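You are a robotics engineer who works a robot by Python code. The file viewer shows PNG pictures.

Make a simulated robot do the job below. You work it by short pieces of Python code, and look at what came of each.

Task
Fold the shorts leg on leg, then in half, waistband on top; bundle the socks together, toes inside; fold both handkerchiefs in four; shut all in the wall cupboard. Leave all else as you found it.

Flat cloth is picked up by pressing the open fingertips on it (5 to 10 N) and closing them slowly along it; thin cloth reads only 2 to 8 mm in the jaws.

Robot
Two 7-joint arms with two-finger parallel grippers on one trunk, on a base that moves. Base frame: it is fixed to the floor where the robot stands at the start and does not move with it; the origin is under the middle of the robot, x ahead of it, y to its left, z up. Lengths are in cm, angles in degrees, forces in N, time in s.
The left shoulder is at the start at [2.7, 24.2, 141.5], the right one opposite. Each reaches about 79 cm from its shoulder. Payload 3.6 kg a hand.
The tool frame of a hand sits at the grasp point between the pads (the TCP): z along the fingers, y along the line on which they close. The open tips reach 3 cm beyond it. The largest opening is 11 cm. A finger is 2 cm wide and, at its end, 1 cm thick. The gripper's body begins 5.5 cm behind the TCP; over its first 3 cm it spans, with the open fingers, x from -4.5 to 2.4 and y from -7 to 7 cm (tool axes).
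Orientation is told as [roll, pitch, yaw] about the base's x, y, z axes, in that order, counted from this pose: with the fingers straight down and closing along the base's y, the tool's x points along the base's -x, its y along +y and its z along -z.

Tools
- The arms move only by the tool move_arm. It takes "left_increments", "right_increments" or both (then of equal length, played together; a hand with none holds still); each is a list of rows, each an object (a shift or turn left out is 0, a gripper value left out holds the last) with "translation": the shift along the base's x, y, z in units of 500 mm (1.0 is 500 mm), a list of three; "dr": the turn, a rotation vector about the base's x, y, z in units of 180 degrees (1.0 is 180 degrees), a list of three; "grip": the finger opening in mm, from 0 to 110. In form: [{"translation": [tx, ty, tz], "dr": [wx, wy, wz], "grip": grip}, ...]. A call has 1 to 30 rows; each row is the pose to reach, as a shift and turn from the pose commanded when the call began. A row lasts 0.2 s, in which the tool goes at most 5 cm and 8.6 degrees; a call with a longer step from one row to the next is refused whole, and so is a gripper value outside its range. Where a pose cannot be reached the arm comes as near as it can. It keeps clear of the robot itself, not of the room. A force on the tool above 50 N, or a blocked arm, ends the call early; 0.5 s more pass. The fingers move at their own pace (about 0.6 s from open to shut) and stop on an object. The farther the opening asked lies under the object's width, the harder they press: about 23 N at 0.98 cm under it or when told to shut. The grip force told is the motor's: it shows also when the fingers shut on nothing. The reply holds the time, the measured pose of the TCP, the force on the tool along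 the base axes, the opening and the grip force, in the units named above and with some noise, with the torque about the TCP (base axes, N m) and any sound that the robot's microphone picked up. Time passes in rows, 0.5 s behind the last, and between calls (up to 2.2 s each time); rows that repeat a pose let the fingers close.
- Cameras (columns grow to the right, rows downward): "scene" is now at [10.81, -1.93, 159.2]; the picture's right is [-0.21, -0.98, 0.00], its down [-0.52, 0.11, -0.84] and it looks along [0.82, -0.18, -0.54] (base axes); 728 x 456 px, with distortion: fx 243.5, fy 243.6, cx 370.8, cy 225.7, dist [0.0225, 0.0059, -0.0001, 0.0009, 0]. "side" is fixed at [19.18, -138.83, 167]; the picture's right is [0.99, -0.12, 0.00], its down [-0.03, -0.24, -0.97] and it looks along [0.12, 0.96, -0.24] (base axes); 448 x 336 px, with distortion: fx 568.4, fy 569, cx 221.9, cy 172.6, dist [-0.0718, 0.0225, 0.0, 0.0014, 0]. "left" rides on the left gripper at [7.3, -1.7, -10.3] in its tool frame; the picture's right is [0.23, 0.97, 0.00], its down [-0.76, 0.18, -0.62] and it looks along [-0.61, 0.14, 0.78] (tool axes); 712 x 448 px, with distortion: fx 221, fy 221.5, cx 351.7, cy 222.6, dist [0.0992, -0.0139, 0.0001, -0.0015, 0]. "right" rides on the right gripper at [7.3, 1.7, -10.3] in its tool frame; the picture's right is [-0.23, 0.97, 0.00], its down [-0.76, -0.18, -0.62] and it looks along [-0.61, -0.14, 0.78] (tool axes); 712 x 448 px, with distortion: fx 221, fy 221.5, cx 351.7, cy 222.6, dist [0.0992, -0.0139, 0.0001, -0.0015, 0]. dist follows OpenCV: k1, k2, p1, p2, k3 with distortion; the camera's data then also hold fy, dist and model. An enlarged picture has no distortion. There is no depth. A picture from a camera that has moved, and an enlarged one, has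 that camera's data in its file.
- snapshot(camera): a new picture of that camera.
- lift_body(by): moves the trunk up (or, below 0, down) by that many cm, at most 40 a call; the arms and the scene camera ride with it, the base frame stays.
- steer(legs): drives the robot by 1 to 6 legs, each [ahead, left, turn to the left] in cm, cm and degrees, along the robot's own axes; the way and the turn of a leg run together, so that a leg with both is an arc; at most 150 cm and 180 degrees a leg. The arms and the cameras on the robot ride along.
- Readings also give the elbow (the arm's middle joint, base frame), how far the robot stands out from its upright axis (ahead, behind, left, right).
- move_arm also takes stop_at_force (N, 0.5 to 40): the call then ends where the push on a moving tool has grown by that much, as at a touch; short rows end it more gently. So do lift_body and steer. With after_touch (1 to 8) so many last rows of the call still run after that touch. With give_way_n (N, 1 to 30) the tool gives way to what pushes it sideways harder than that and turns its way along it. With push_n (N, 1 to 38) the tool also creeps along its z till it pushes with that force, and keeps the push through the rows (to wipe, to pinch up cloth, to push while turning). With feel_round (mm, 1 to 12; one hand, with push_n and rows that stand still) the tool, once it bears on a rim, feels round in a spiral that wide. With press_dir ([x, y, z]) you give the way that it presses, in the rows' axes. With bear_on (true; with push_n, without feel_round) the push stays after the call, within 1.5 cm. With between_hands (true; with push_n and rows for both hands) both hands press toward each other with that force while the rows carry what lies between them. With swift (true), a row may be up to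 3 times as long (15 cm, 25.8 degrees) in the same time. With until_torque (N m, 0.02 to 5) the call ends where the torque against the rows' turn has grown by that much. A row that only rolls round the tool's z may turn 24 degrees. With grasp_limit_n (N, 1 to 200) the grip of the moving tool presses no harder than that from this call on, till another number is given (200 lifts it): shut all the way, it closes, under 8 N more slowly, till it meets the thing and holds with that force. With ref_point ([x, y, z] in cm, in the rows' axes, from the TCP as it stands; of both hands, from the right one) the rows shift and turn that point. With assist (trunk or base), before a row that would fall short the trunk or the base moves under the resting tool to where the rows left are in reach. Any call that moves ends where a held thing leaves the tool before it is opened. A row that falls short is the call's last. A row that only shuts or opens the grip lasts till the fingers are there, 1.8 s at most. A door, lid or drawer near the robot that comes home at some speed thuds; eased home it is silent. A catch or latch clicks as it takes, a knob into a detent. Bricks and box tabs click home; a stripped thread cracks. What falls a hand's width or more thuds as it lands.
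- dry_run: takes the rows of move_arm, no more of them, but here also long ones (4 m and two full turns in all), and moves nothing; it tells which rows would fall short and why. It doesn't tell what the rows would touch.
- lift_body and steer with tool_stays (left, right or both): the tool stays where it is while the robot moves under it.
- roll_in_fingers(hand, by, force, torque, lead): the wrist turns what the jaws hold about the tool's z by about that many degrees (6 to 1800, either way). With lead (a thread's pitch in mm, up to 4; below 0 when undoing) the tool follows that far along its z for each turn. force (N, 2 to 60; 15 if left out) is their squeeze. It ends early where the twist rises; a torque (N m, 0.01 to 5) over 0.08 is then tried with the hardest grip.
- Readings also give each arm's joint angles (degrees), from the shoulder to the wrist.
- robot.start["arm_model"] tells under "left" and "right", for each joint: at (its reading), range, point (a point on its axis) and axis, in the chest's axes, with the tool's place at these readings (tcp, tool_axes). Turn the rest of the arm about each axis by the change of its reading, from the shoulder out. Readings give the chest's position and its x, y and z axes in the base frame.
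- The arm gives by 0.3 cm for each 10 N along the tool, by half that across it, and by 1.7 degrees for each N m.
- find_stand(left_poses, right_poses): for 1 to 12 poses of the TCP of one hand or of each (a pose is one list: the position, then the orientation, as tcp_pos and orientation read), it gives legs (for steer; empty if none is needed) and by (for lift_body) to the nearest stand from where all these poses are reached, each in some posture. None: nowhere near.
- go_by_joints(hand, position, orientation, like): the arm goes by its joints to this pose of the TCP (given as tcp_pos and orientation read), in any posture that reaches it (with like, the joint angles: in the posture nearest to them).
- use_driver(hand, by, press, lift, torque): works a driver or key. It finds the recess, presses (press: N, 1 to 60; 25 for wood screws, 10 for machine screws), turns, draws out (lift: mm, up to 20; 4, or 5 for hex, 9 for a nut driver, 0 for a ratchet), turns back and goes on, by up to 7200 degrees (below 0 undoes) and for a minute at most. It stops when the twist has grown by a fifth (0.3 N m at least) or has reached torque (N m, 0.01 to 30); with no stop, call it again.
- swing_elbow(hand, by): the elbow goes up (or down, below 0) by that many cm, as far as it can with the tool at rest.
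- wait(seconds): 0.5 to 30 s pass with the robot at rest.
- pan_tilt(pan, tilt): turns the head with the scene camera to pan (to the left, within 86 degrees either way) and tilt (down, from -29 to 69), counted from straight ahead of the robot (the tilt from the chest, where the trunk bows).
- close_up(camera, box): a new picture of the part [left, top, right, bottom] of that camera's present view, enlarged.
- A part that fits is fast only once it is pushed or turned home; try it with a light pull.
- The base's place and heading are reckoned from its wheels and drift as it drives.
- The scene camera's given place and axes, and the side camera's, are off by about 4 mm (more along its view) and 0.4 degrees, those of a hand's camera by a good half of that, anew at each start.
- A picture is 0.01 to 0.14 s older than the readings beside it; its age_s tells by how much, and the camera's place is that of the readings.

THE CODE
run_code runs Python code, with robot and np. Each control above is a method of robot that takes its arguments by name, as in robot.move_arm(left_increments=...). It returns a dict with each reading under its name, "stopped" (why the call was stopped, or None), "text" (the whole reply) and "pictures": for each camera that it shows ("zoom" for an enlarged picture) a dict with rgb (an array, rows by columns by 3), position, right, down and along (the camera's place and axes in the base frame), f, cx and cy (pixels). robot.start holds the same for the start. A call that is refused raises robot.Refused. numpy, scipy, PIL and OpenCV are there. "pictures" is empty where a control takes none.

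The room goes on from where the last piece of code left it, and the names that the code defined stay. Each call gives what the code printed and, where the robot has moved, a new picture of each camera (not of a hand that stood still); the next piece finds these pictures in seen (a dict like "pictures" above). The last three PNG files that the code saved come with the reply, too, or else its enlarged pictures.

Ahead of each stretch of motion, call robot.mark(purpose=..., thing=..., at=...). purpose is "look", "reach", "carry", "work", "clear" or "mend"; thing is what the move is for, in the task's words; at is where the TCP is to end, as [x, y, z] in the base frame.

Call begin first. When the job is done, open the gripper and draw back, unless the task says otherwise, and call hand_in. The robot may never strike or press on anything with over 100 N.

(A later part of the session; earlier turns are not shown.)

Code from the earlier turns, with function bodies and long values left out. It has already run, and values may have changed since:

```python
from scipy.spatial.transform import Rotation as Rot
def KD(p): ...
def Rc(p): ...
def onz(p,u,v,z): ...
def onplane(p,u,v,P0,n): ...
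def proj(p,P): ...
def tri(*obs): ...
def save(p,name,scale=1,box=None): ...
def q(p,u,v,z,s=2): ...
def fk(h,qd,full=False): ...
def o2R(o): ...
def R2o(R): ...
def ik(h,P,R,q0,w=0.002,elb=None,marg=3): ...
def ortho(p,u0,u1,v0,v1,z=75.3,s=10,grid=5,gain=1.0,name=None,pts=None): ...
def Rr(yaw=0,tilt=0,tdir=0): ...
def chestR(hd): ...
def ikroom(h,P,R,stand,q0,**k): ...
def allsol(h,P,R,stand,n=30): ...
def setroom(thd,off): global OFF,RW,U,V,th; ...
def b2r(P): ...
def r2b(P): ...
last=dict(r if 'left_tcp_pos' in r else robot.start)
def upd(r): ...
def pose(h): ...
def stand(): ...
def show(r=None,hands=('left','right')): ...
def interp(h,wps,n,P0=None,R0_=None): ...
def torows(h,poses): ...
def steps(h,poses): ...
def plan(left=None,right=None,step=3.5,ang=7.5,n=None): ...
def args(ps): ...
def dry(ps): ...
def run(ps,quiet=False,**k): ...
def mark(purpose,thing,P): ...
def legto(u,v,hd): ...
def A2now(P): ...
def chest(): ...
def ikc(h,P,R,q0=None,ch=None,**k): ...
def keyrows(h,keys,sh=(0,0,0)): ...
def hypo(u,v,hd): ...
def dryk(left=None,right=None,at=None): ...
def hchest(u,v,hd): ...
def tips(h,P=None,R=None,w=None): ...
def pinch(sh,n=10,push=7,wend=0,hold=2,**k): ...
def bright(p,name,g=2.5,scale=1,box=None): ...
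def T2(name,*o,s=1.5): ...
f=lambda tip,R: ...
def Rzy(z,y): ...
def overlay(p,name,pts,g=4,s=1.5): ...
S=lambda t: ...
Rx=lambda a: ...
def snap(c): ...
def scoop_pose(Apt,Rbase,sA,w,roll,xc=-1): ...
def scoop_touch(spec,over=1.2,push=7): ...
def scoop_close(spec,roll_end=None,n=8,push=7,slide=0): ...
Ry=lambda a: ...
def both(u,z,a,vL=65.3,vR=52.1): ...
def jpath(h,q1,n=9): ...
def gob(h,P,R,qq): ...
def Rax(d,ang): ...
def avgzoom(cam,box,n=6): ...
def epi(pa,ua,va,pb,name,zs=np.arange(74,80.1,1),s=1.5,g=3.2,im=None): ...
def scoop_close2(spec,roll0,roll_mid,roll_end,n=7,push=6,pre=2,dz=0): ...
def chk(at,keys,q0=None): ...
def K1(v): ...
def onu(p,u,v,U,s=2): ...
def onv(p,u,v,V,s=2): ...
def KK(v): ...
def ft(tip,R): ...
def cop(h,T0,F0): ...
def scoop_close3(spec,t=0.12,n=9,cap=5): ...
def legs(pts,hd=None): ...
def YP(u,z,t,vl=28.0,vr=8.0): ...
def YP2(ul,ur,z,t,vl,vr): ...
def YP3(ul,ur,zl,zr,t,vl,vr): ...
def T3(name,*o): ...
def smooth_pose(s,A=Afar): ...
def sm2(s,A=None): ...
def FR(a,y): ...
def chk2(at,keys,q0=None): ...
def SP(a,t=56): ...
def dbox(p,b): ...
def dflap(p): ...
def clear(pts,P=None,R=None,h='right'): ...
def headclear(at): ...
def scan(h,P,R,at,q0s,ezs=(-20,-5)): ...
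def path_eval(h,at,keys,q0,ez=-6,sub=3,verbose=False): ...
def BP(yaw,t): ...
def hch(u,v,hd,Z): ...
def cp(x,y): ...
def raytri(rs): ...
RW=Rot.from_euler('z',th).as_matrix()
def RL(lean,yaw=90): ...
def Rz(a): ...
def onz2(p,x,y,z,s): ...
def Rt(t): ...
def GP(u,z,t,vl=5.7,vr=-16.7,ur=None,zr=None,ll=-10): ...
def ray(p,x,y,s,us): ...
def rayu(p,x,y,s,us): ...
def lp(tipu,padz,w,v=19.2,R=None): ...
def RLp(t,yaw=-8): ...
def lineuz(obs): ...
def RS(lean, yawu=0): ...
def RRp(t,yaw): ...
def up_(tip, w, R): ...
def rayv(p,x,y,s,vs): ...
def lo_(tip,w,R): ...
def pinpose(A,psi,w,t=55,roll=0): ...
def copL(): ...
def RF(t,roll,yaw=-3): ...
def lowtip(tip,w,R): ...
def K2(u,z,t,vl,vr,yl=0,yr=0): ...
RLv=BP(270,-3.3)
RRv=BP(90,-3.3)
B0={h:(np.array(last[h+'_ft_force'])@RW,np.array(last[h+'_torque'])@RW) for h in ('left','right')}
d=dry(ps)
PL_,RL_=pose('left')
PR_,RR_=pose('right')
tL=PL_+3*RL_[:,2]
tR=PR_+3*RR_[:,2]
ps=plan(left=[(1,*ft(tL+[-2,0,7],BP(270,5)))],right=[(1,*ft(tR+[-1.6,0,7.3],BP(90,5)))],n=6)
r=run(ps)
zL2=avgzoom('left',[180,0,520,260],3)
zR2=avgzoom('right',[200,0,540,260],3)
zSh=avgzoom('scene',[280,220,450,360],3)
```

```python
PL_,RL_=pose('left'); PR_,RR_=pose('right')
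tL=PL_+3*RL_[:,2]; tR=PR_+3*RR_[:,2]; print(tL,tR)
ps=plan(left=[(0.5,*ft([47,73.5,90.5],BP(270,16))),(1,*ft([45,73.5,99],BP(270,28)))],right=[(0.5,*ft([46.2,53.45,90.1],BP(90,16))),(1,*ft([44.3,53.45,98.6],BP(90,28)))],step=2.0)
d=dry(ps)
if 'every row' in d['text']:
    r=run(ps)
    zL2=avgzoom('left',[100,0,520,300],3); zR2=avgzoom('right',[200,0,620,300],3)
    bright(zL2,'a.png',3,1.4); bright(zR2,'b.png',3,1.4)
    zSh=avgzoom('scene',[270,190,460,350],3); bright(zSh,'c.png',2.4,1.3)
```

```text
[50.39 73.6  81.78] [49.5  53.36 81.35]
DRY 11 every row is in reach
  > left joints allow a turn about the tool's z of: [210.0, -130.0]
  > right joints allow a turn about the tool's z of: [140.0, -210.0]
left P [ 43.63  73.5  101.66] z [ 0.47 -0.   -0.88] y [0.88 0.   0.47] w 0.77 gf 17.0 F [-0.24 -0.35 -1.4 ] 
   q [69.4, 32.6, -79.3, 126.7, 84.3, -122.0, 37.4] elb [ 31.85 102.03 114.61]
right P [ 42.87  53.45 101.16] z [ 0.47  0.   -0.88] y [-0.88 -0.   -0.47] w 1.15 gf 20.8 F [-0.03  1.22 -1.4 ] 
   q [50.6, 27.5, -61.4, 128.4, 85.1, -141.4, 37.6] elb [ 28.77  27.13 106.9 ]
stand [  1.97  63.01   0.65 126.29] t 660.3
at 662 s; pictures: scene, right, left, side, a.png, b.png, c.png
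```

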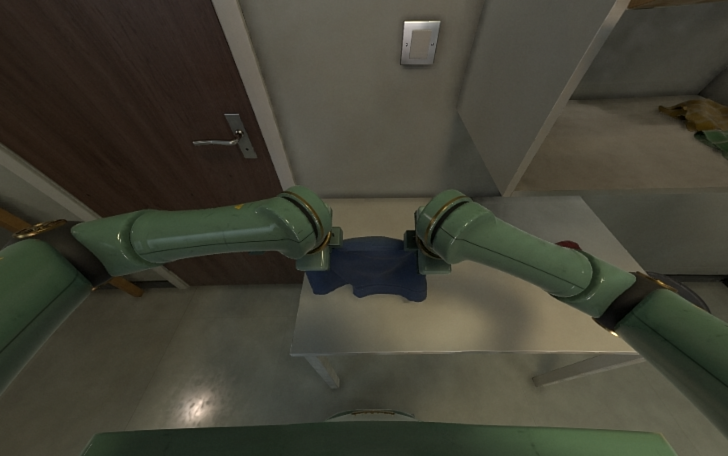

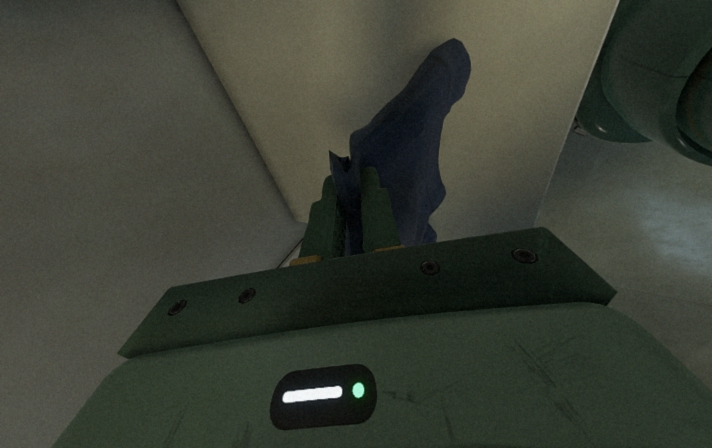

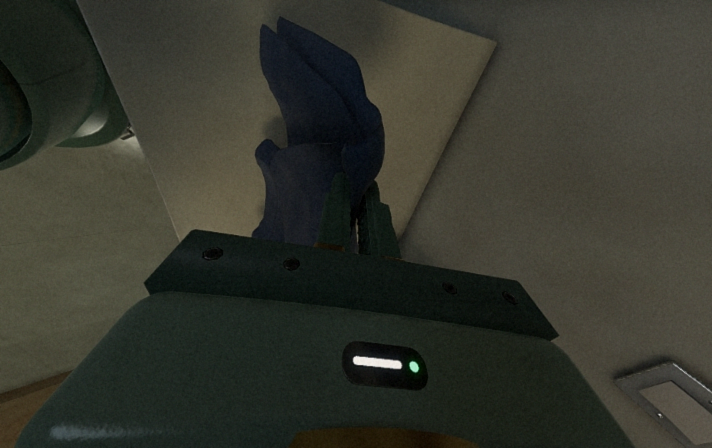

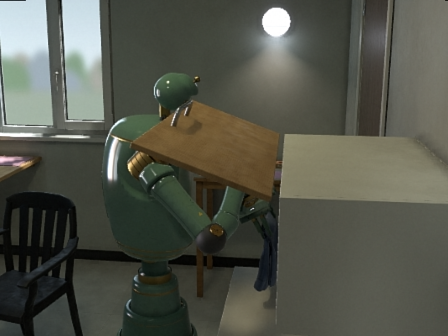

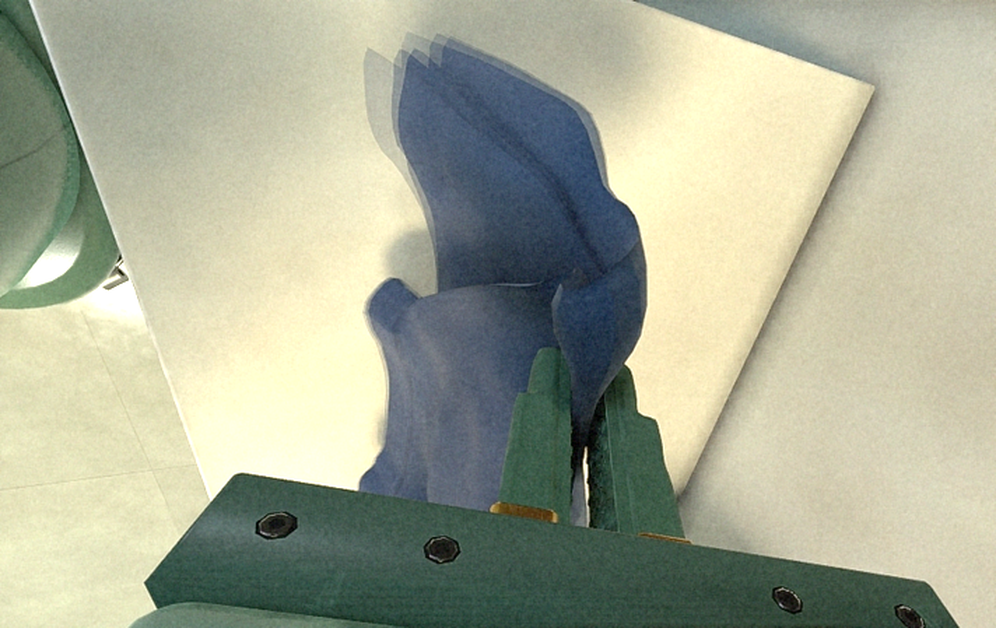

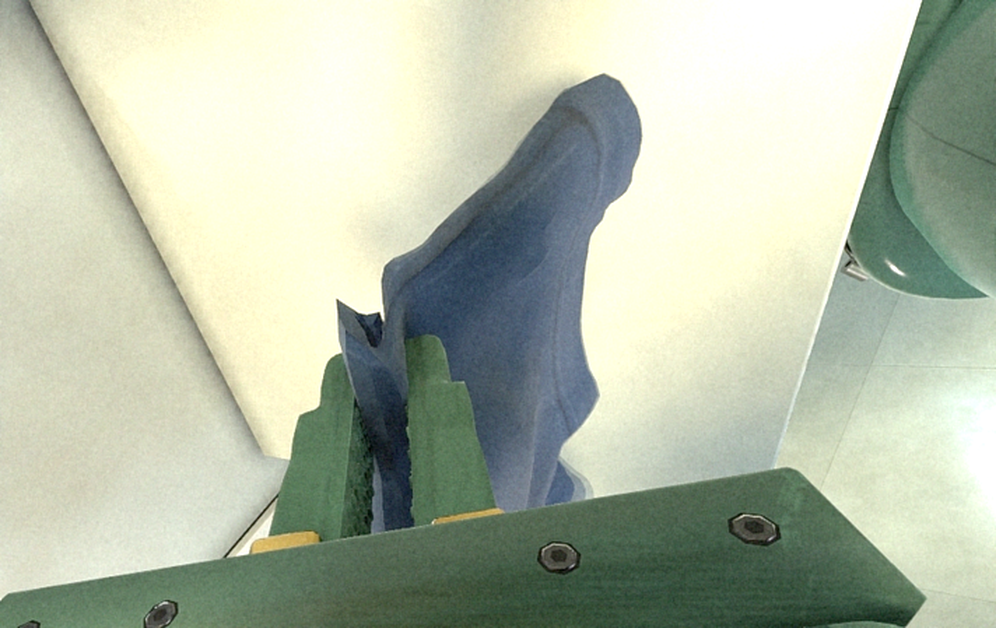

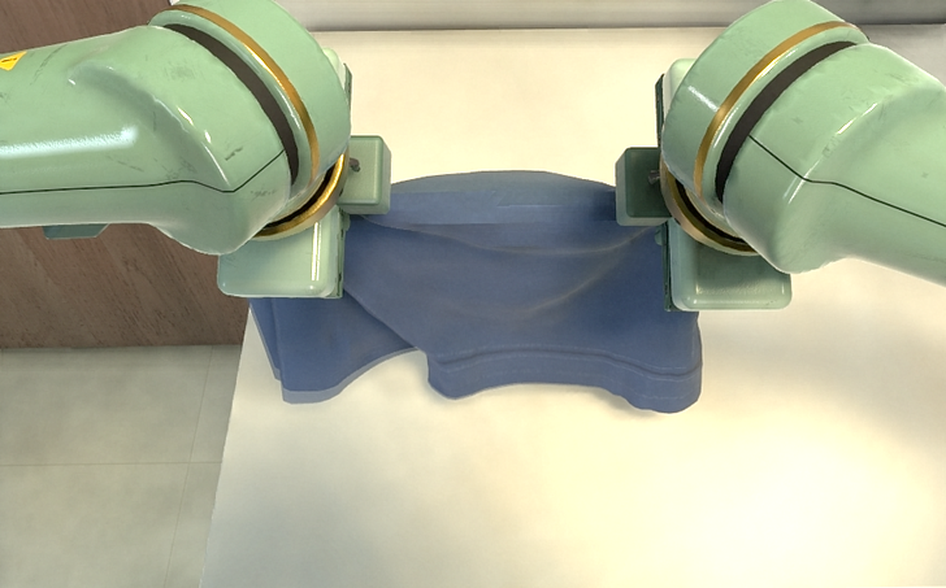

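```python
r=upd(robot.steer(legs=[legto(-3,11.8,0)])); show(r)
pS=snap('scene')
PL_,RL_=pose('left'); PR_,RR_=pose('right')
tL=PL_+3*RL_[:,2]; tR=PR_+3*RR_[:,2]; print(tL,tR)
bright(pS,'a.png',1.8,1.6)
```

```text
left P [ 38.49  21.91 101.64] z [ 0.47 -0.   -0.88] y [0.88 0.   0.47] w 0.77 gf 16.7 F [-0.02 -0.41 -1.7 ] 
   q [69.4, 32.5, -79.2, 126.6, 84.3, -122.0, 37.4] elb [ 26.72  50.57 114.59]
right P [ 37.72   1.89 101.2 ] z [ 0.47  0.   -0.88] y [-0.88  0.   -0.47] w 1.15 gf 20.6 F [-0.24  1.28 -1.3 ] 
   q [50.7, 27.5, -61.4, 128.3, 85.3, -141.4, 37.6] elb [ 23.57 -24.38 106.9 ]
stand [ -3.53  11.67   0.35 126.28] t 667.0
[39.89 21.9  98.99] [39.13  1.89 98.55]
at 667 s; pictures: scene, right, left, side, a.png
```

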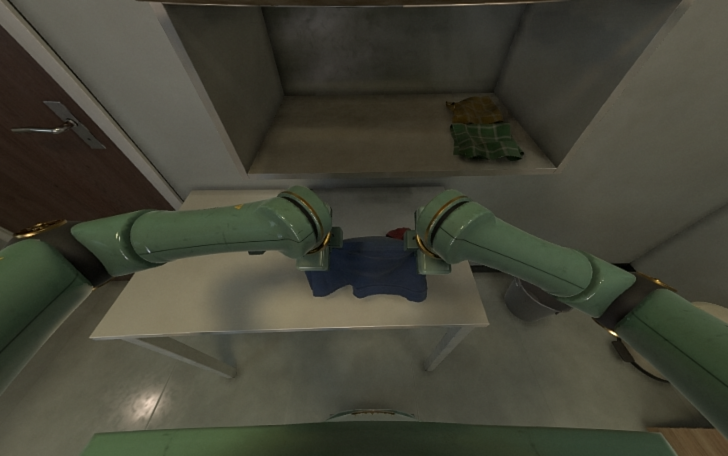

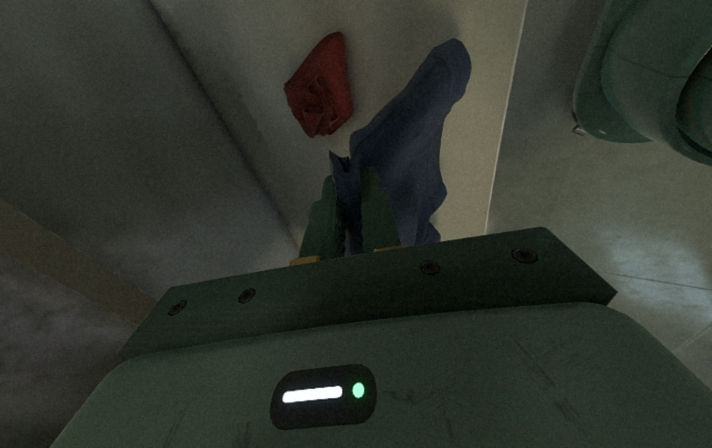

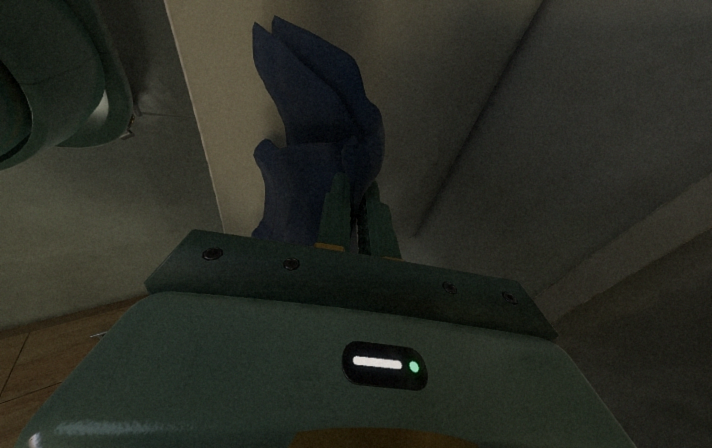

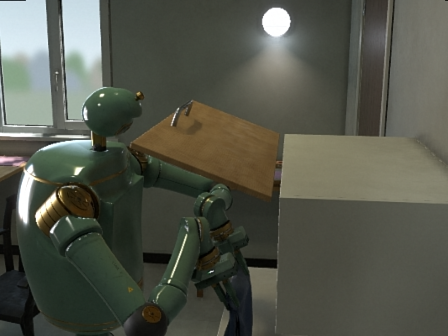

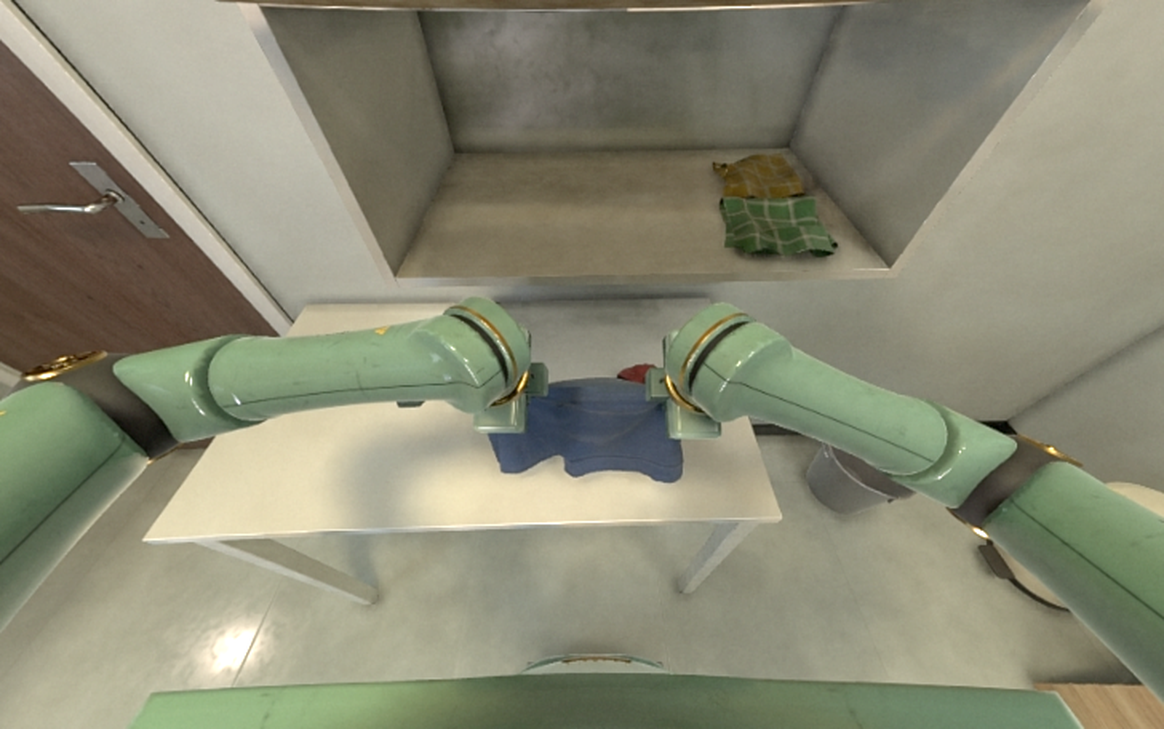

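```python
for xy in [(889,268),(397,276),(790,148),(455,153),(722,243),(714,163)]: print(xy,q(pS,*xy,110.7,1.6))
def K3(u,z,t,dv=0): return ft([u,22.2+dv,z],BP(270,t)),ft([u-0.7,2.2+dv,z-0.5],BP(90,t))
seq=[(42.5,108,44),(45,117.3,58),(52,117.8,63),(62,117.3,63),(72.5,116.2,60)]
KL=[K3(*s)[0] for s in seq]; KR=[K3(*s)[1] for s in seq]
st=stand()
print(path_eval('left',st,KL,last['left_joint angles'],ez=None,verbose=True)[:3]); print(path_eval('right',st,KR,last['right_joint angles'],ez=None,verbose=True)[:3])
fr=[0.19,0.39,0.55,0.77,1]
ps=plan(left=[(a,*k) for a,k in zip(fr,KL)],right=[(a,*k) for a,k in zip(fr,KR)],n=28)
print(steps('left',ps['left'])); d=dry(ps)
```

```text
(889, 268) [ 50.56 -24.9  110.7 ]
(397, 276) [ 48.74  36.56 110.7 ]
(790, 148) [ 86.52 -23.78 110.7 ]
(455, 153) [ 84.42  37.61 110.7 ]
(722, 243) [ 56.22  -5.35 110.7 ]
(714, 163) [ 80.64  -8.83 110.7 ]
   [ 40.  22. 110.] [  77.   34.  -77.  134.   83. -130.   43.] e 0.0 elb [ 28.  51. 118.] wr [ 27.  22. 124.] d 29 (11.1, 'floor23')
   [ 42.  22. 119.] [  85.   33.  -74.  135.   82. -135.   44.] e 0.0 elb [ 29.  50. 122.] wr [ 26.  22. 129.] d 28 (6.7, 'flap18')
   [ 49.  22. 119.] [  83.   33.  -74.  123.   62. -116.   26.] e 0.0 elb [ 29.  50. 121.] wr [ 32.  22. 128.] d 34 (5.9, 'flap18')
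   [ 59.  22. 119.] [ 85.  28. -75. 100.  52. -93.   8.] e 0.0 elb [ 30.  48. 122.] wr [ 42.  22. 127.] d 43 (3.1, 'flap18')
   [ 70.  22. 118.] [ 89.  16. -76.  66.  51. -70. -13.] e 0.0 elb [ 32.  41. 123.] wr [ 53.  22. 127.] d 54 (1.1, 'top18')
(0.0, 9, (1.1, 'top18'))
   [ 40.   2. 110.] [  60.   25.  -63.  134.   87. -152.   47.] e 0.0 elb [ 27. -24. 111.] wr [ 27.   2. 123.] d 29 (11.3, 'floor24')
   [ 42.   2. 118.] [  70.   24.  -61.  135.   88. -157.   49.] e 0.0 elb [ 29. -23. 115.] wr [ 26.   2. 128.] d 28 (7.4, 'flap18')
   [ 49.   2. 119.] [  72.   27.  -64.  124.   60. -126.   24.] e 0.0 elb [ 29. -24. 116.] wr [ 32.   2. 127.] d 34 (6.6, 'flap18')
   [ 59.   2. 118.] [  78.   24.  -66.  101.   49. -100.    6.] e 0.0 elb [ 30. -23. 118.] wr [ 42.   2. 127.] d 43 (3.8, 'flap18')
   [ 69.   2. 117.] [ 84.  14. -68.  68.  46. -76. -13.] e 0.0 elb [ 32. -18. 121.] wr [ 53.   2. 127.] d 53 (1.6, 'top18')
(0.0, 7, (1.6, 'top18'))
(np.float64(2.1994282213044967), np.float64(2.969651545065813))
DRY 28 every row is in reach
at 668 s; pictures: scene, side
```

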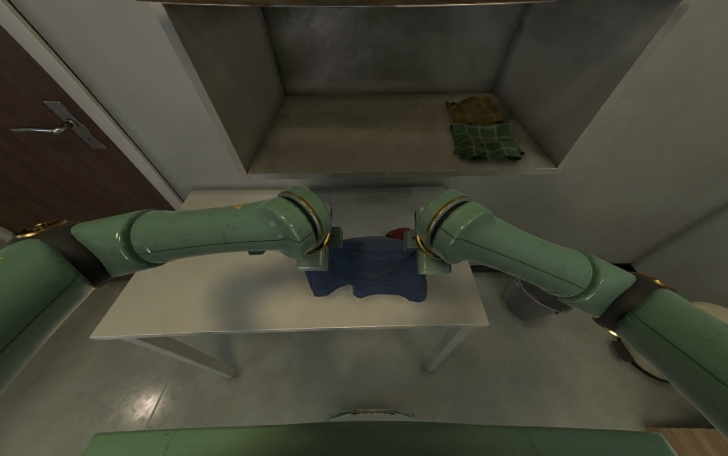

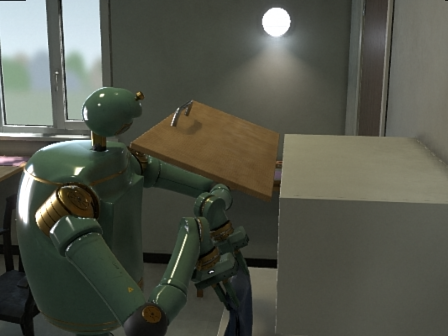

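```python
seq=[(42.5,108,44,0.6),(45,117.3,59,1.3),(52,117.8,64,1.3),(62,117.3,64,1.3),(72.5,116.0,61,1.3)]
KL=[K3(*s)[0] for s in seq]; KR=[K3(*s)[1] for s in seq]
mark('carry','shorts',[70,13.5,117])
ps=plan(left=[(a,*k) for a,k in zip(fr,KL)],right=[(a,*k) for a,k in zip(fr,KR)],n=29)
d=dry(ps)
if 'every row' in d['text']:
    r=run(ps)
    zSh=avgzoom('scene',[260,40,480,200],3); bright(zSh,'c.png',2.8,1.5)
    pL=snap('left'); pR=snap('right'); bright(pL,'a.png',3.2,1.4); bright(pR,'b.png',3.2,1.4)
```

```text
DRY 29 every row is in reach
  > left joints allow a turn about the tool's z of: [190.0, -240.0]
  > right joints allow a turn about the tool's z of: [230.0, -190.0]
left P [ 69.86  23.52 117.38] z [ 0.88  0.   -0.48] y [0.48 0.   0.88] w 0.77 gf 16.6 F [ 0.87  0.27 -0.9 ] 
   q [87.9, 17.5, -75.9, 67.7, 49.0, -69.8, -11.7] elb [ 31.88  42.89 123.02]
right P [ 69.1    3.56 116.96] z [ 0.88  0.   -0.48] y [-0.48 -0.   -0.88] w 1.15 gf 20.6 F [-0.52  0.61 -0.3 ] 
   q [87.4, 14.7, -76.2, 68.2, 47.7, -73.5, -7.6] elb [ 32.62 -17.33 122.7 ]
stand [ -3.53  11.67   0.35 126.23] t 674.3
at 674 s; pictures: scene, right, left, side, c.png, a.png, b.png
```

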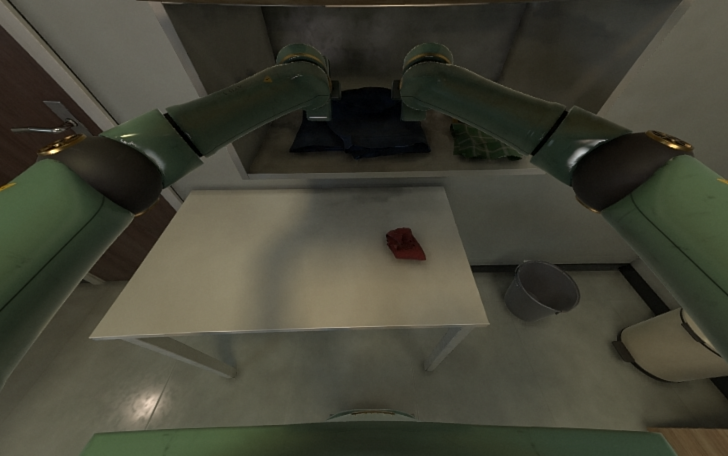

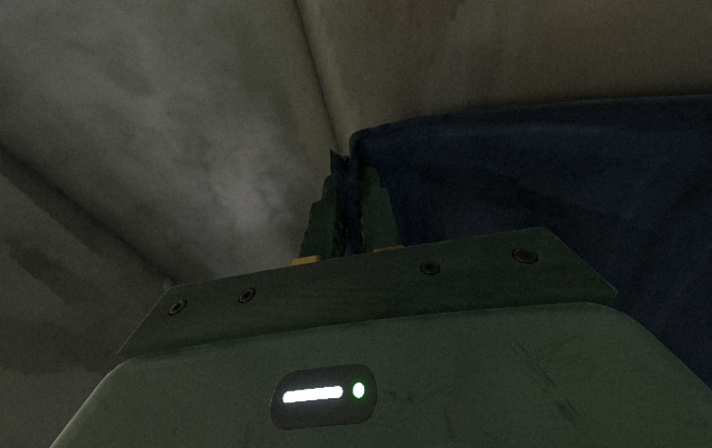

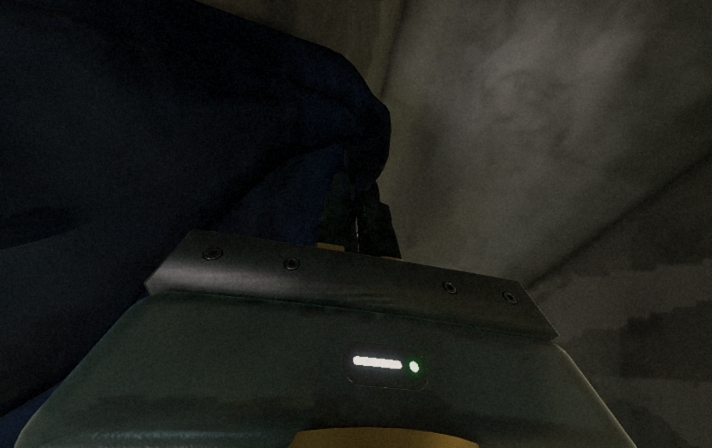

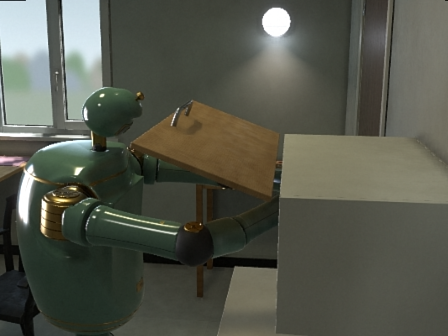

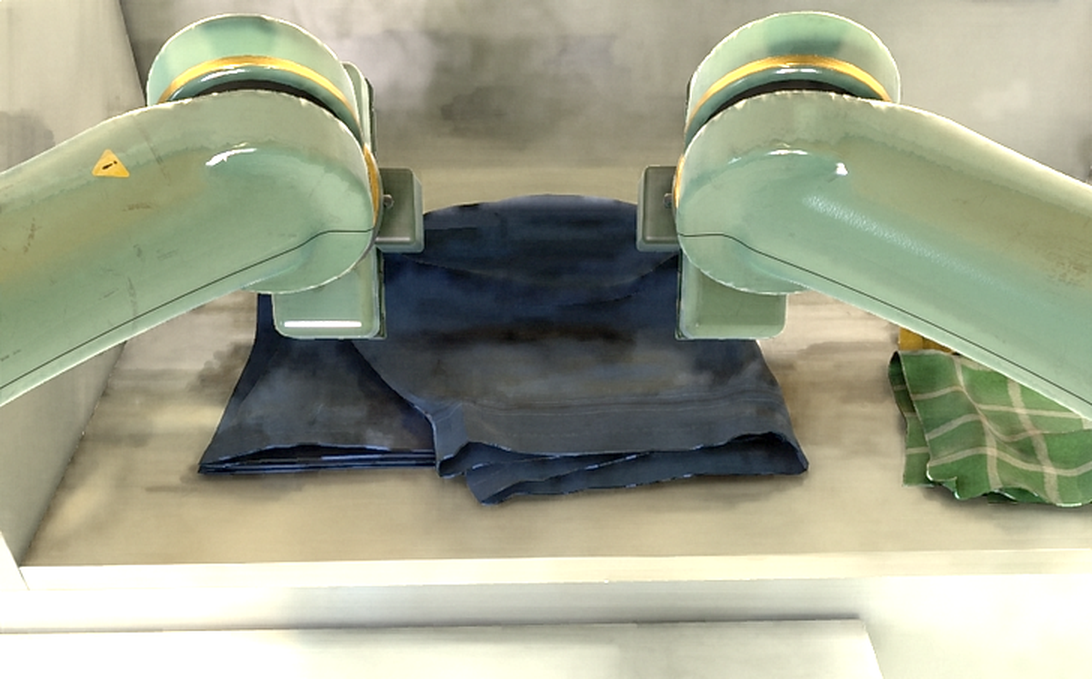

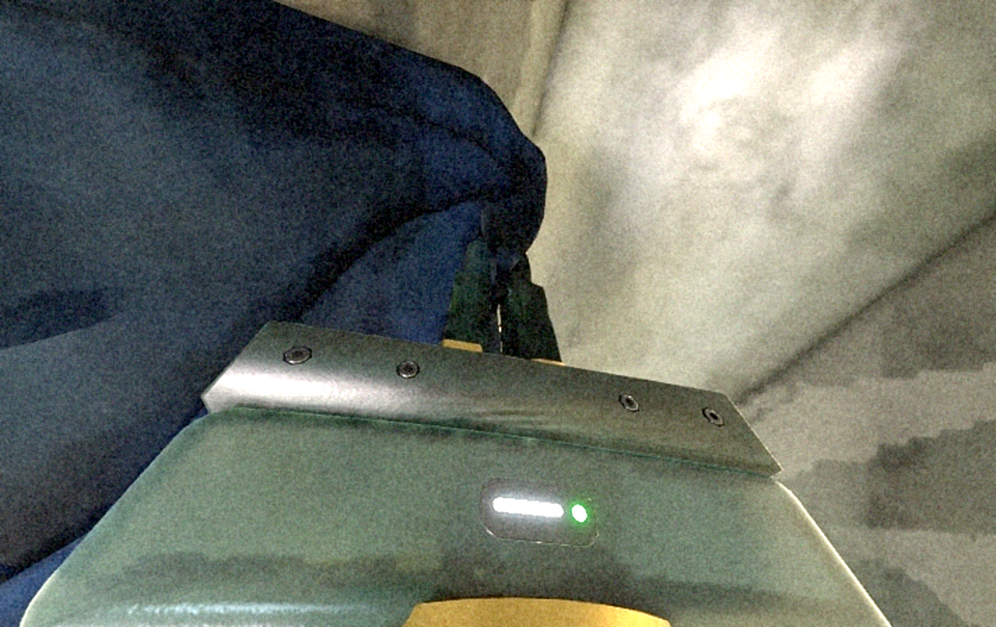

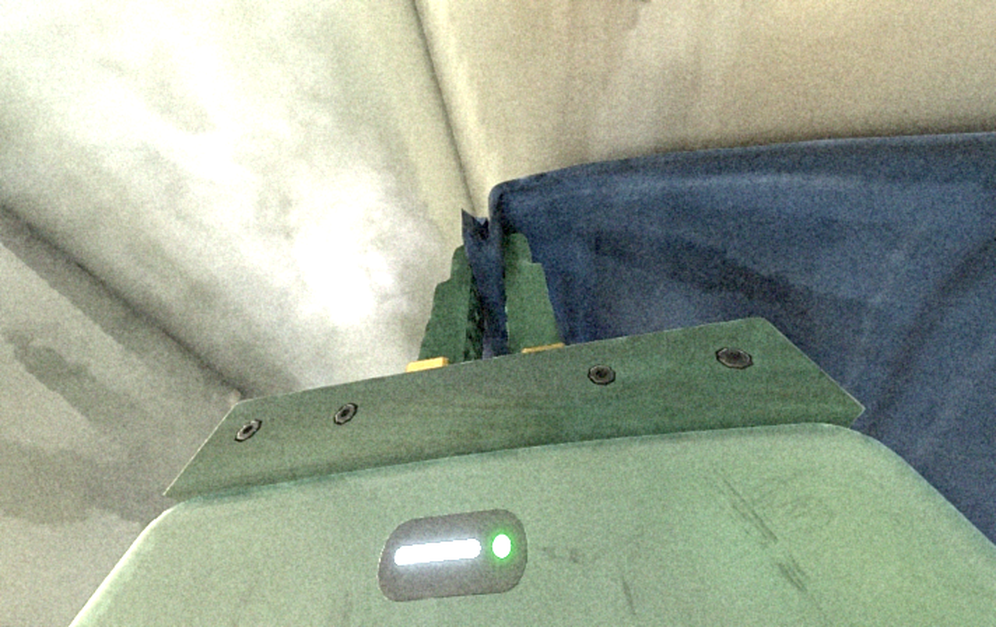

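```python
def K4(u,z,t,w):
    a=lo_([u,23.5,z],w,BP(270,t)); b=lo_([u-0.7,3.5,z-0.6],w,BP(90,t)); return a,b
k1=K4(73.8,113.5,57,10); k2=K4(74.3,113.4,58,42)
print(path_eval('left',stand(),[k1[0],k2[0]],last['left_joint angles'],ez=None,verbose=True)[:3])
psL=interp('left',[(1,*k1[0])],4); psR=interp('right',[(1,*k1[1])],4)
for s in (0.33,0.66,1,1):
    w=10+32*s; k=K4(73.8+0.5*s,113.5-0.1*s,57+s,w); psL.append((*k[0],w)); psR.append((*k[1],w))
ps={'left':psL,'right':psR}
d=dry(ps)
if 'every row' in d['text']:
    r=run(ps)
    zSh=avgzoom('scene',[260,40,480,200],3); bright(zSh,'c.png',2.8,1.5)
    zL2=avgzoom('left',[150,0,500,280],4); zR2=avgzoom('right',[220,20,570,280],4); bright(zL2,'a.png',5,1.3); bright(zR2,'b.png',4,1.3)
```

```text
[ 72.  24. 116.] [ 88.  14. -76.  58.  53. -66. -19.] e 0.0 elb [ 32.  40. 123.] wr [ 56.  24. 126.] d 55 (1.0, 'lw13')
   [ 73.  24. 117.] [ 90.  12. -75.  52.  53. -63. -23.] e 0.0 elb [ 33.  39. 124.] wr [ 57.  24. 127.] d 56 (0.9, 'lw13')
(0.0, 35, (0.9, 'lw13'))
DRY 8 every row is in reach
  > left joints allow a turn about the tool's z of: [160.0, -240.0]
  > right joints allow a turn about the tool's z of: [230.0, -160.0]
left P [ 72.89  23.49 116.81] z [ 0.85 -0.   -0.53] y [ 0.53 -0.    0.85] w 4.2 gf 0.1 F [ 0.34  0.37 -0.6 ] 
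   q [89.8, 10.6, -75.3, 51.1, 53.8, -63.1, -23.4] elb [ 32.59  39.16 124.  ]
right P [ 72.28   3.49 116.16] z [ 0.85 -0.   -0.53] y [-0.53 -0.   -0.85] w 4.17 gf 0.0 F [-0.45  0.73  0.2 ] 
   q [89.1, 8.1, -75.6, 51.7, 51.4, -66.0, -18.4] elb [ 33.04 -13.69 123.59]
stand [ -3.53  11.67   0.35 126.24] t 676.3
at 676 s; pictures: scene, right, left, side, c.png, a.png, b.png
```

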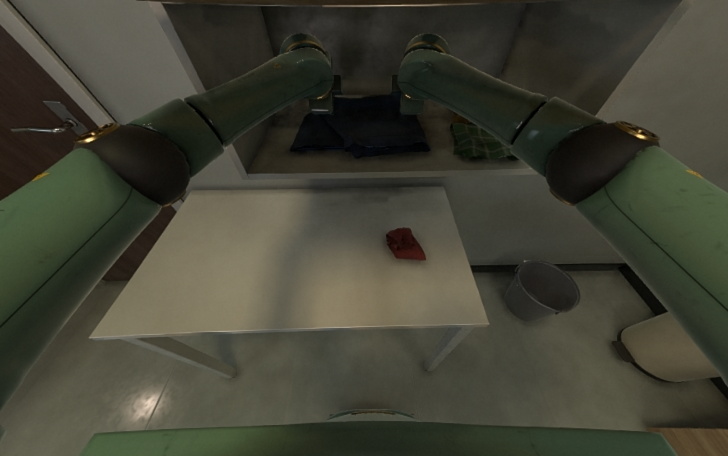

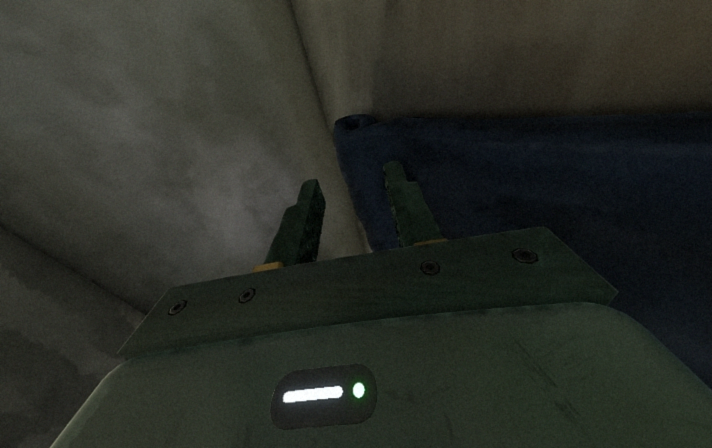

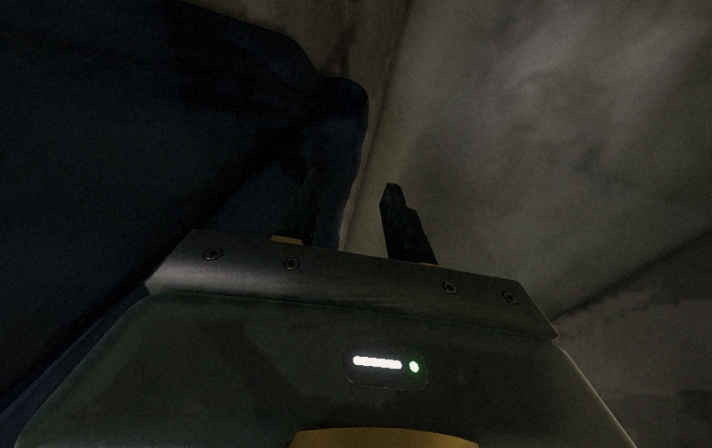

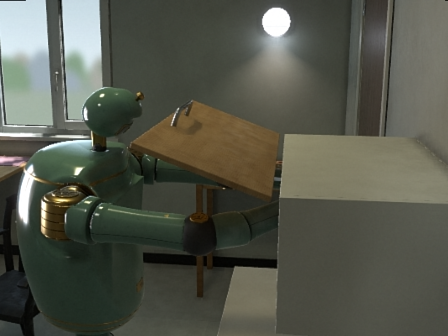

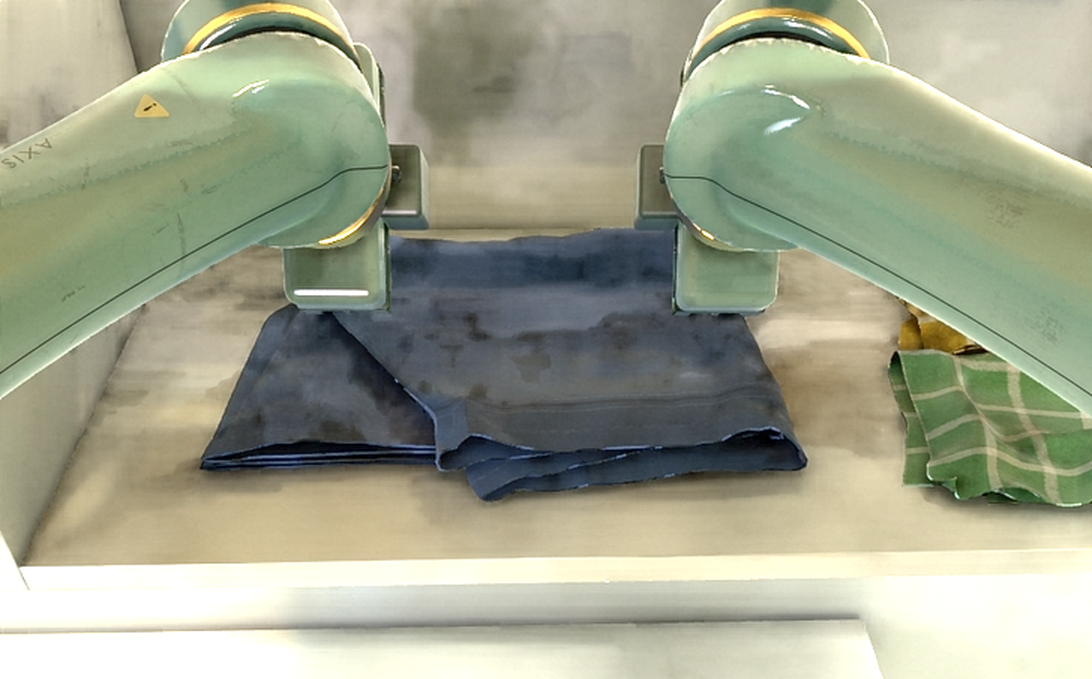

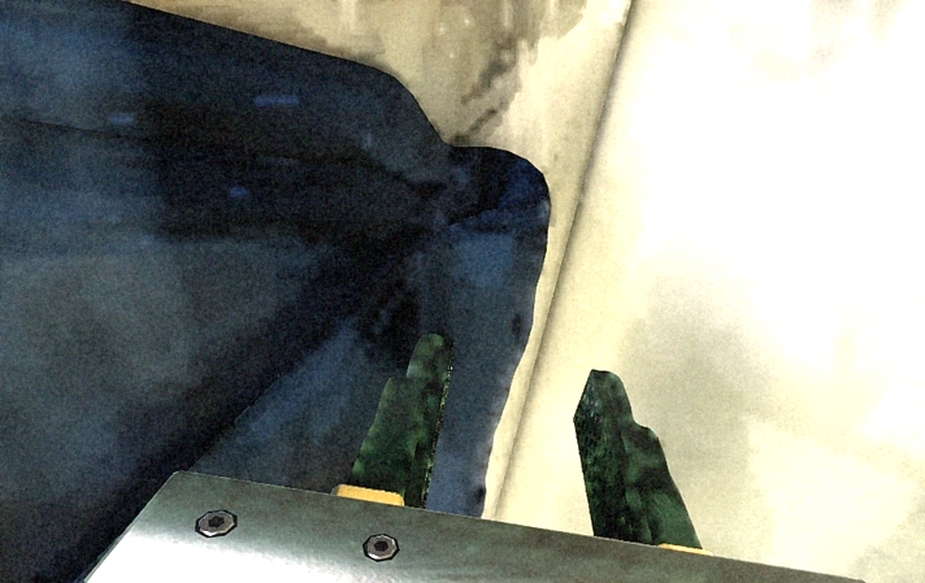

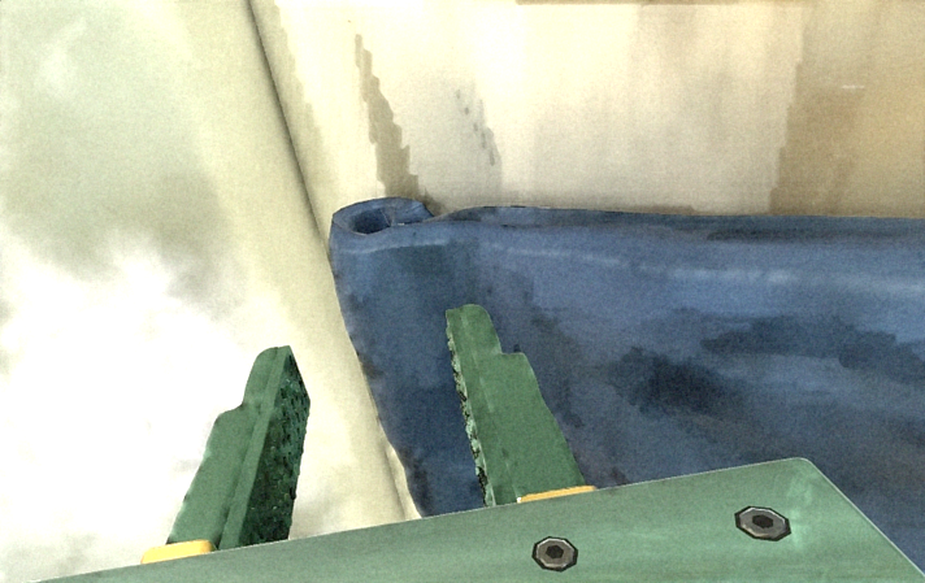

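```python
zK=avgzoom('scene',[375,215,440,275],6); bright(zK,'a.png',2.4,1.4)
ortho(zK,46,70,-12,14,z=76.5,s=26,gain=2.2,name='b.png')
```

```text
at 676 s; pictures: a.png, b.png
```

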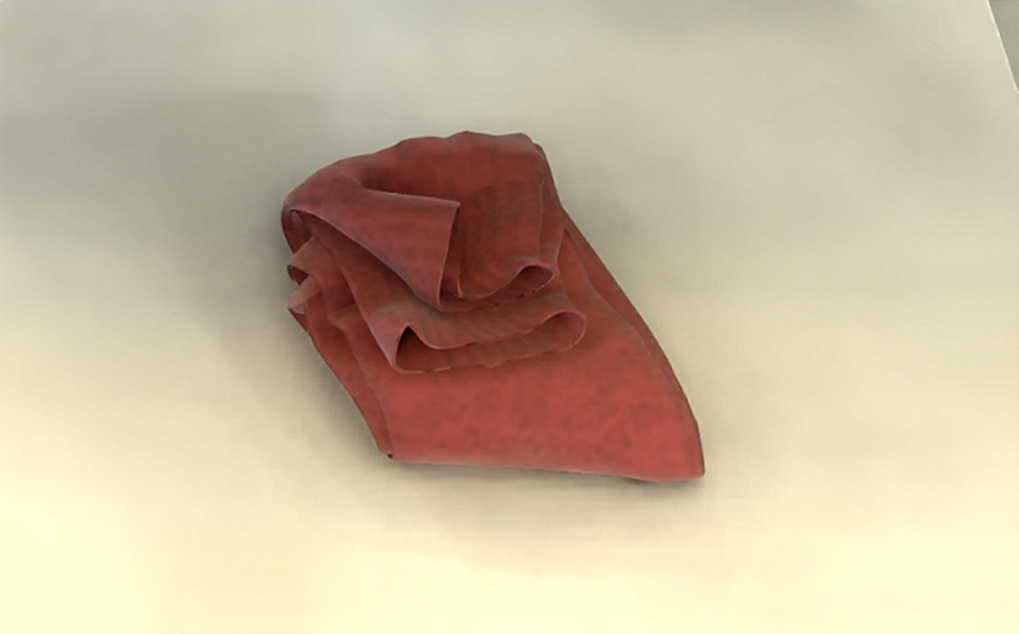

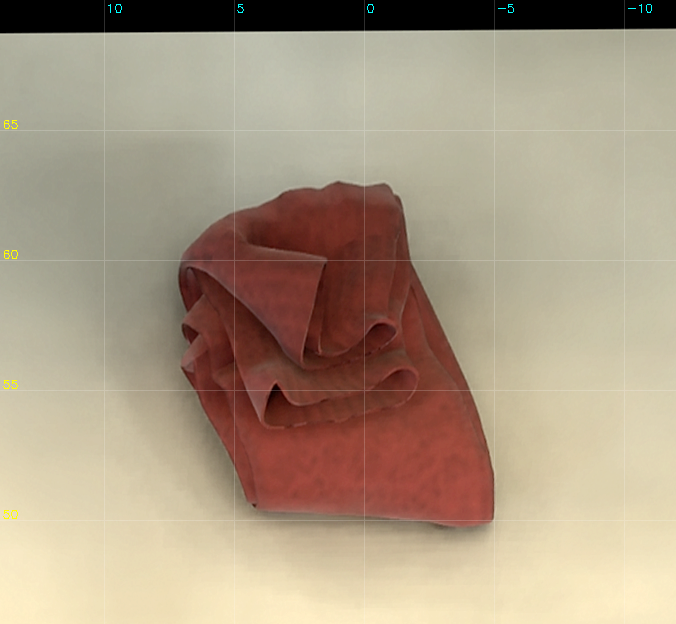

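```python
def RU(t,psi): return Rz(psi)@BP(180,t)
def RRr(t,roll,psi=0): return Rz(psi)@BP(90,t)@Rot.from_euler('z',roll,degrees=True).as_matrix()
print(np.abs(RRr(45,-90,15)-RU(45,15)).max(), np.abs(RRr(45,90,15)-RU(45,15)).max())
sg=-1 if np.abs(RRr(45,-90,15)-RU(45,15)).max()<1e-6 else 1
kR=[ft([72.5,3.5,116.8],RRr(63,0)),ft([56,3,117.8],RRr(63,0)),ft([46,2.5,114.5],RRr(54,sg*15)),ft([44.5,1,102],RRr(46,sg*45,5)),ft([48,-0.5,89],RRr(45,sg*78,12)),ft([54.5,0.7,81.5],RU(45,15))]
kL=[ft([73.2,23.5,117.4],BP(270,63)),ft([57,23.5,118.4],BP(270,63)),ft([47,25,116],BP(270,56)),ft([45,30,107],BP(270,50)),ft([44.5,35,99],BP(270,47)),ft([44.5,38,96],BP(270,46))]
st=stand()
print(path_eval('left',st,kL,last['left_joint angles'],ez=None,verbose=True)[:3]); print(path_eval('right',st,kR,last['right_joint angles'],ez=None,verbose=True)[:3])
fr=[0.07,0.29,0.45,0.64,0.84,1]
ps=plan(left=[(a,*k,g) for a,k,g in zip(fr,kL,[42,42,42,42,42,42])],right=[(a,*k,g) for a,k,g in zip(fr,kR,[42,42,50,80,105,110])],n=26)
print(steps('left',ps['left']),steps('right',ps['right'])); d=dry(ps)
```

```text
3.3306690738754696e-16 1.9318516525781364
   [ 71.  24. 119.] [ 88.  18. -75.  66.  48. -68. -14.] e 0.0 elb [ 32.  42. 123.] wr [ 54.  24. 127.] d 53 (0.9, 'top18')
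   [ 54.  24. 120.] [  84.   33.  -73.  113.   58. -104.   15.] e 0.0 elb [ 29.  50. 122.] wr [ 37.  24. 128.] d 38 (3.7, 'flap18')
   [ 45.  25. 118.] [  85.   40.  -74.  133.   76. -122.   33.] e 0.0 elb [ 27.  53. 122.] wr [ 29.  25. 128.] d 29 (6.6, 'flap18')
   [ 43.  30. 109.] [  74.   51.  -78.  137.   62. -107.   25.] e 0.0 elb [ 22.  58. 119.] wr [ 28.  30. 121.] d 28 (7.1, 'lw25')
   [ 42.  35. 101.] [ 65.  61. -83. 133.  45. -87.  16.] e 0.0 elb [ 17.  61. 117.] wr [ 28.  35. 114.] d 29 (6.7, 'floor23')
   [42. 38. 98.] [ 62.  65. -85. 129.  39. -77.  12.] e 0.0 elb [ 15.  63. 118.] wr [ 29.  38. 111.] d 31 (6.9, 'floor23')
(0.0, 7, (0.7, 'top18'))
   [ 70.   4. 118.] [ 88.  13. -75.  65.  46. -72.  -9.] e 0.0 elb [ 33. -17. 123.] wr [ 53.   3. 127.] d 54 (1.5, 'top18')
   [ 53.   3. 119.] [  82.   27.  -72.  113.   58. -112.   20.] e 0.0 elb [ 30. -24. 121.] wr [ 36.   3. 128.] d 38 (4.6, 'flap18')
   [ 44.   2. 116.] [  85.   30.  -78.  130.   81. -132.   30.] e 0.0 elb [ 30. -26. 122.] wr [ 28.   2. 127.] d 31 (7.6, 'flap18')
   [ 42.   1. 104.] [  77.   37.  -90.  129.   60. -108.  -13.] e 0.0 elb [ 27. -29. 118.] wr [ 29.  -0. 117.] d 31 (7.0, 'floor26')
   [46. -1. 91.] [  76.   37. -109.  111.   33.  -72.  -55.] e 0.0 elb [ 27. -29. 116.] wr [ 33.  -4. 105.] d 39 (5.5, 'floor20')
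   [52.  0. 84.] [  74.   25. -116.   84.   25.  -49.  -71.] e 0.0 elb [ 29. -24. 114.] wr [39. -3. 97.] d 49 (9.1, 'floor18')
(0.0, 13, (1.4, 'top18'))
(np.float64(3.3475288237267438), np.float64(2.227334896906164)) (np.float64(3.4264539404338477), np.float64(8.265931883948552))
DRY 26 every row is in reach
at 676 s; pictures: scene, side
```

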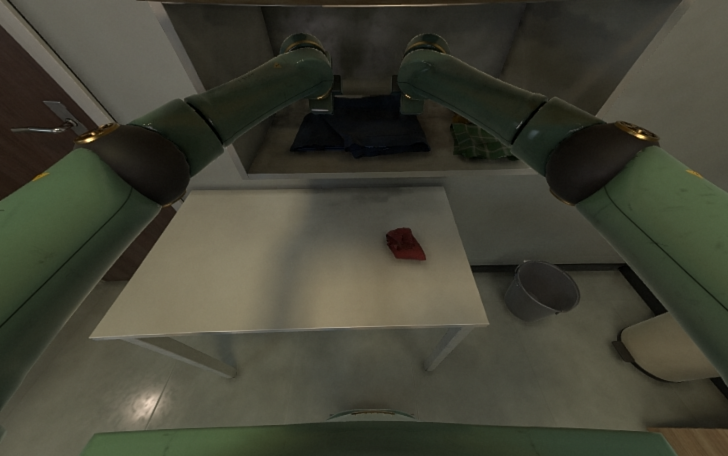

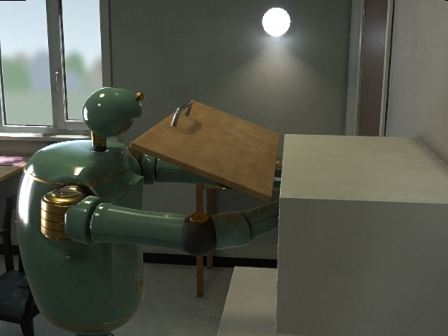

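```python
kR[0]=ft([72.5,3.5,116.7],RRr(65,0)); kR[1]=ft([56,3,117.8],RRr(65,0)); kL[0]=ft([73.2,23.5,117.3],BP(270,65)); kL[1]=ft([57,23.5,118.4],BP(270,65))
fr=[0.08,0.29,0.45,0.64,0.84,1]
ps=plan(left=[(a,*k,g) for a,k,g in zip(fr,kL,[42,42,42,42,42,42])],right=[(a,*k,g) for a,k,g in zip(fr,kR,[42,42,50,80,105,110])],n=27)
d=dry(ps)
if 'every row' in d['text']:
    mark('reach','socks',ft([59,2,75.8],RU(45,15))[0])
    r=run(ps)
    zC=avgzoom('scene',[240,70,570,190],5); bright(zC,'a.png',2.8,1.7)
    ortho(zC,46,88,-28,40,z=111.5,s=15,gain=2.8,name='b.png')
    zR2=avgzoom('right',[220,20,520,280],4); bright(zR2,'c.png',3,1.4)
```

```text
DRY 27 every row is in reach
  > left joints allow a turn about the tool's z of: [210.0, -240.0]
  > right joints allow a turn about the tool's z of: [270.0, -130.0]
left P [42.29 38.04 98.1 ] z [ 0.72  0.   -0.69] y [ 0.69 -0.    0.72] w 4.2 gf 0.0 F [ 0.12  0.43 -0.4 ] 
   q [57.9, 63.8, -80.2, 129.7, 39.4, -79.8, 11.2] elb [ 14.62  62.78 116.6 ]
right P [52.36  0.13 83.58] z [ 0.68  0.18 -0.71] y [ 0.26 -0.97 -0.  ] w 10.88 gf 0.1 F [-0.6  0.5  0.7] 
   q [70.8, 27.9, -110.6, 84.8, 24.4, -49.5, -75.7] elb [ 27.87 -24.37 113.3 ]
stand [ -3.53  11.67   0.35 126.24] t 682.1
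at 682 s; pictures: scene, right, left, side, a.png, b.png, c.png
```

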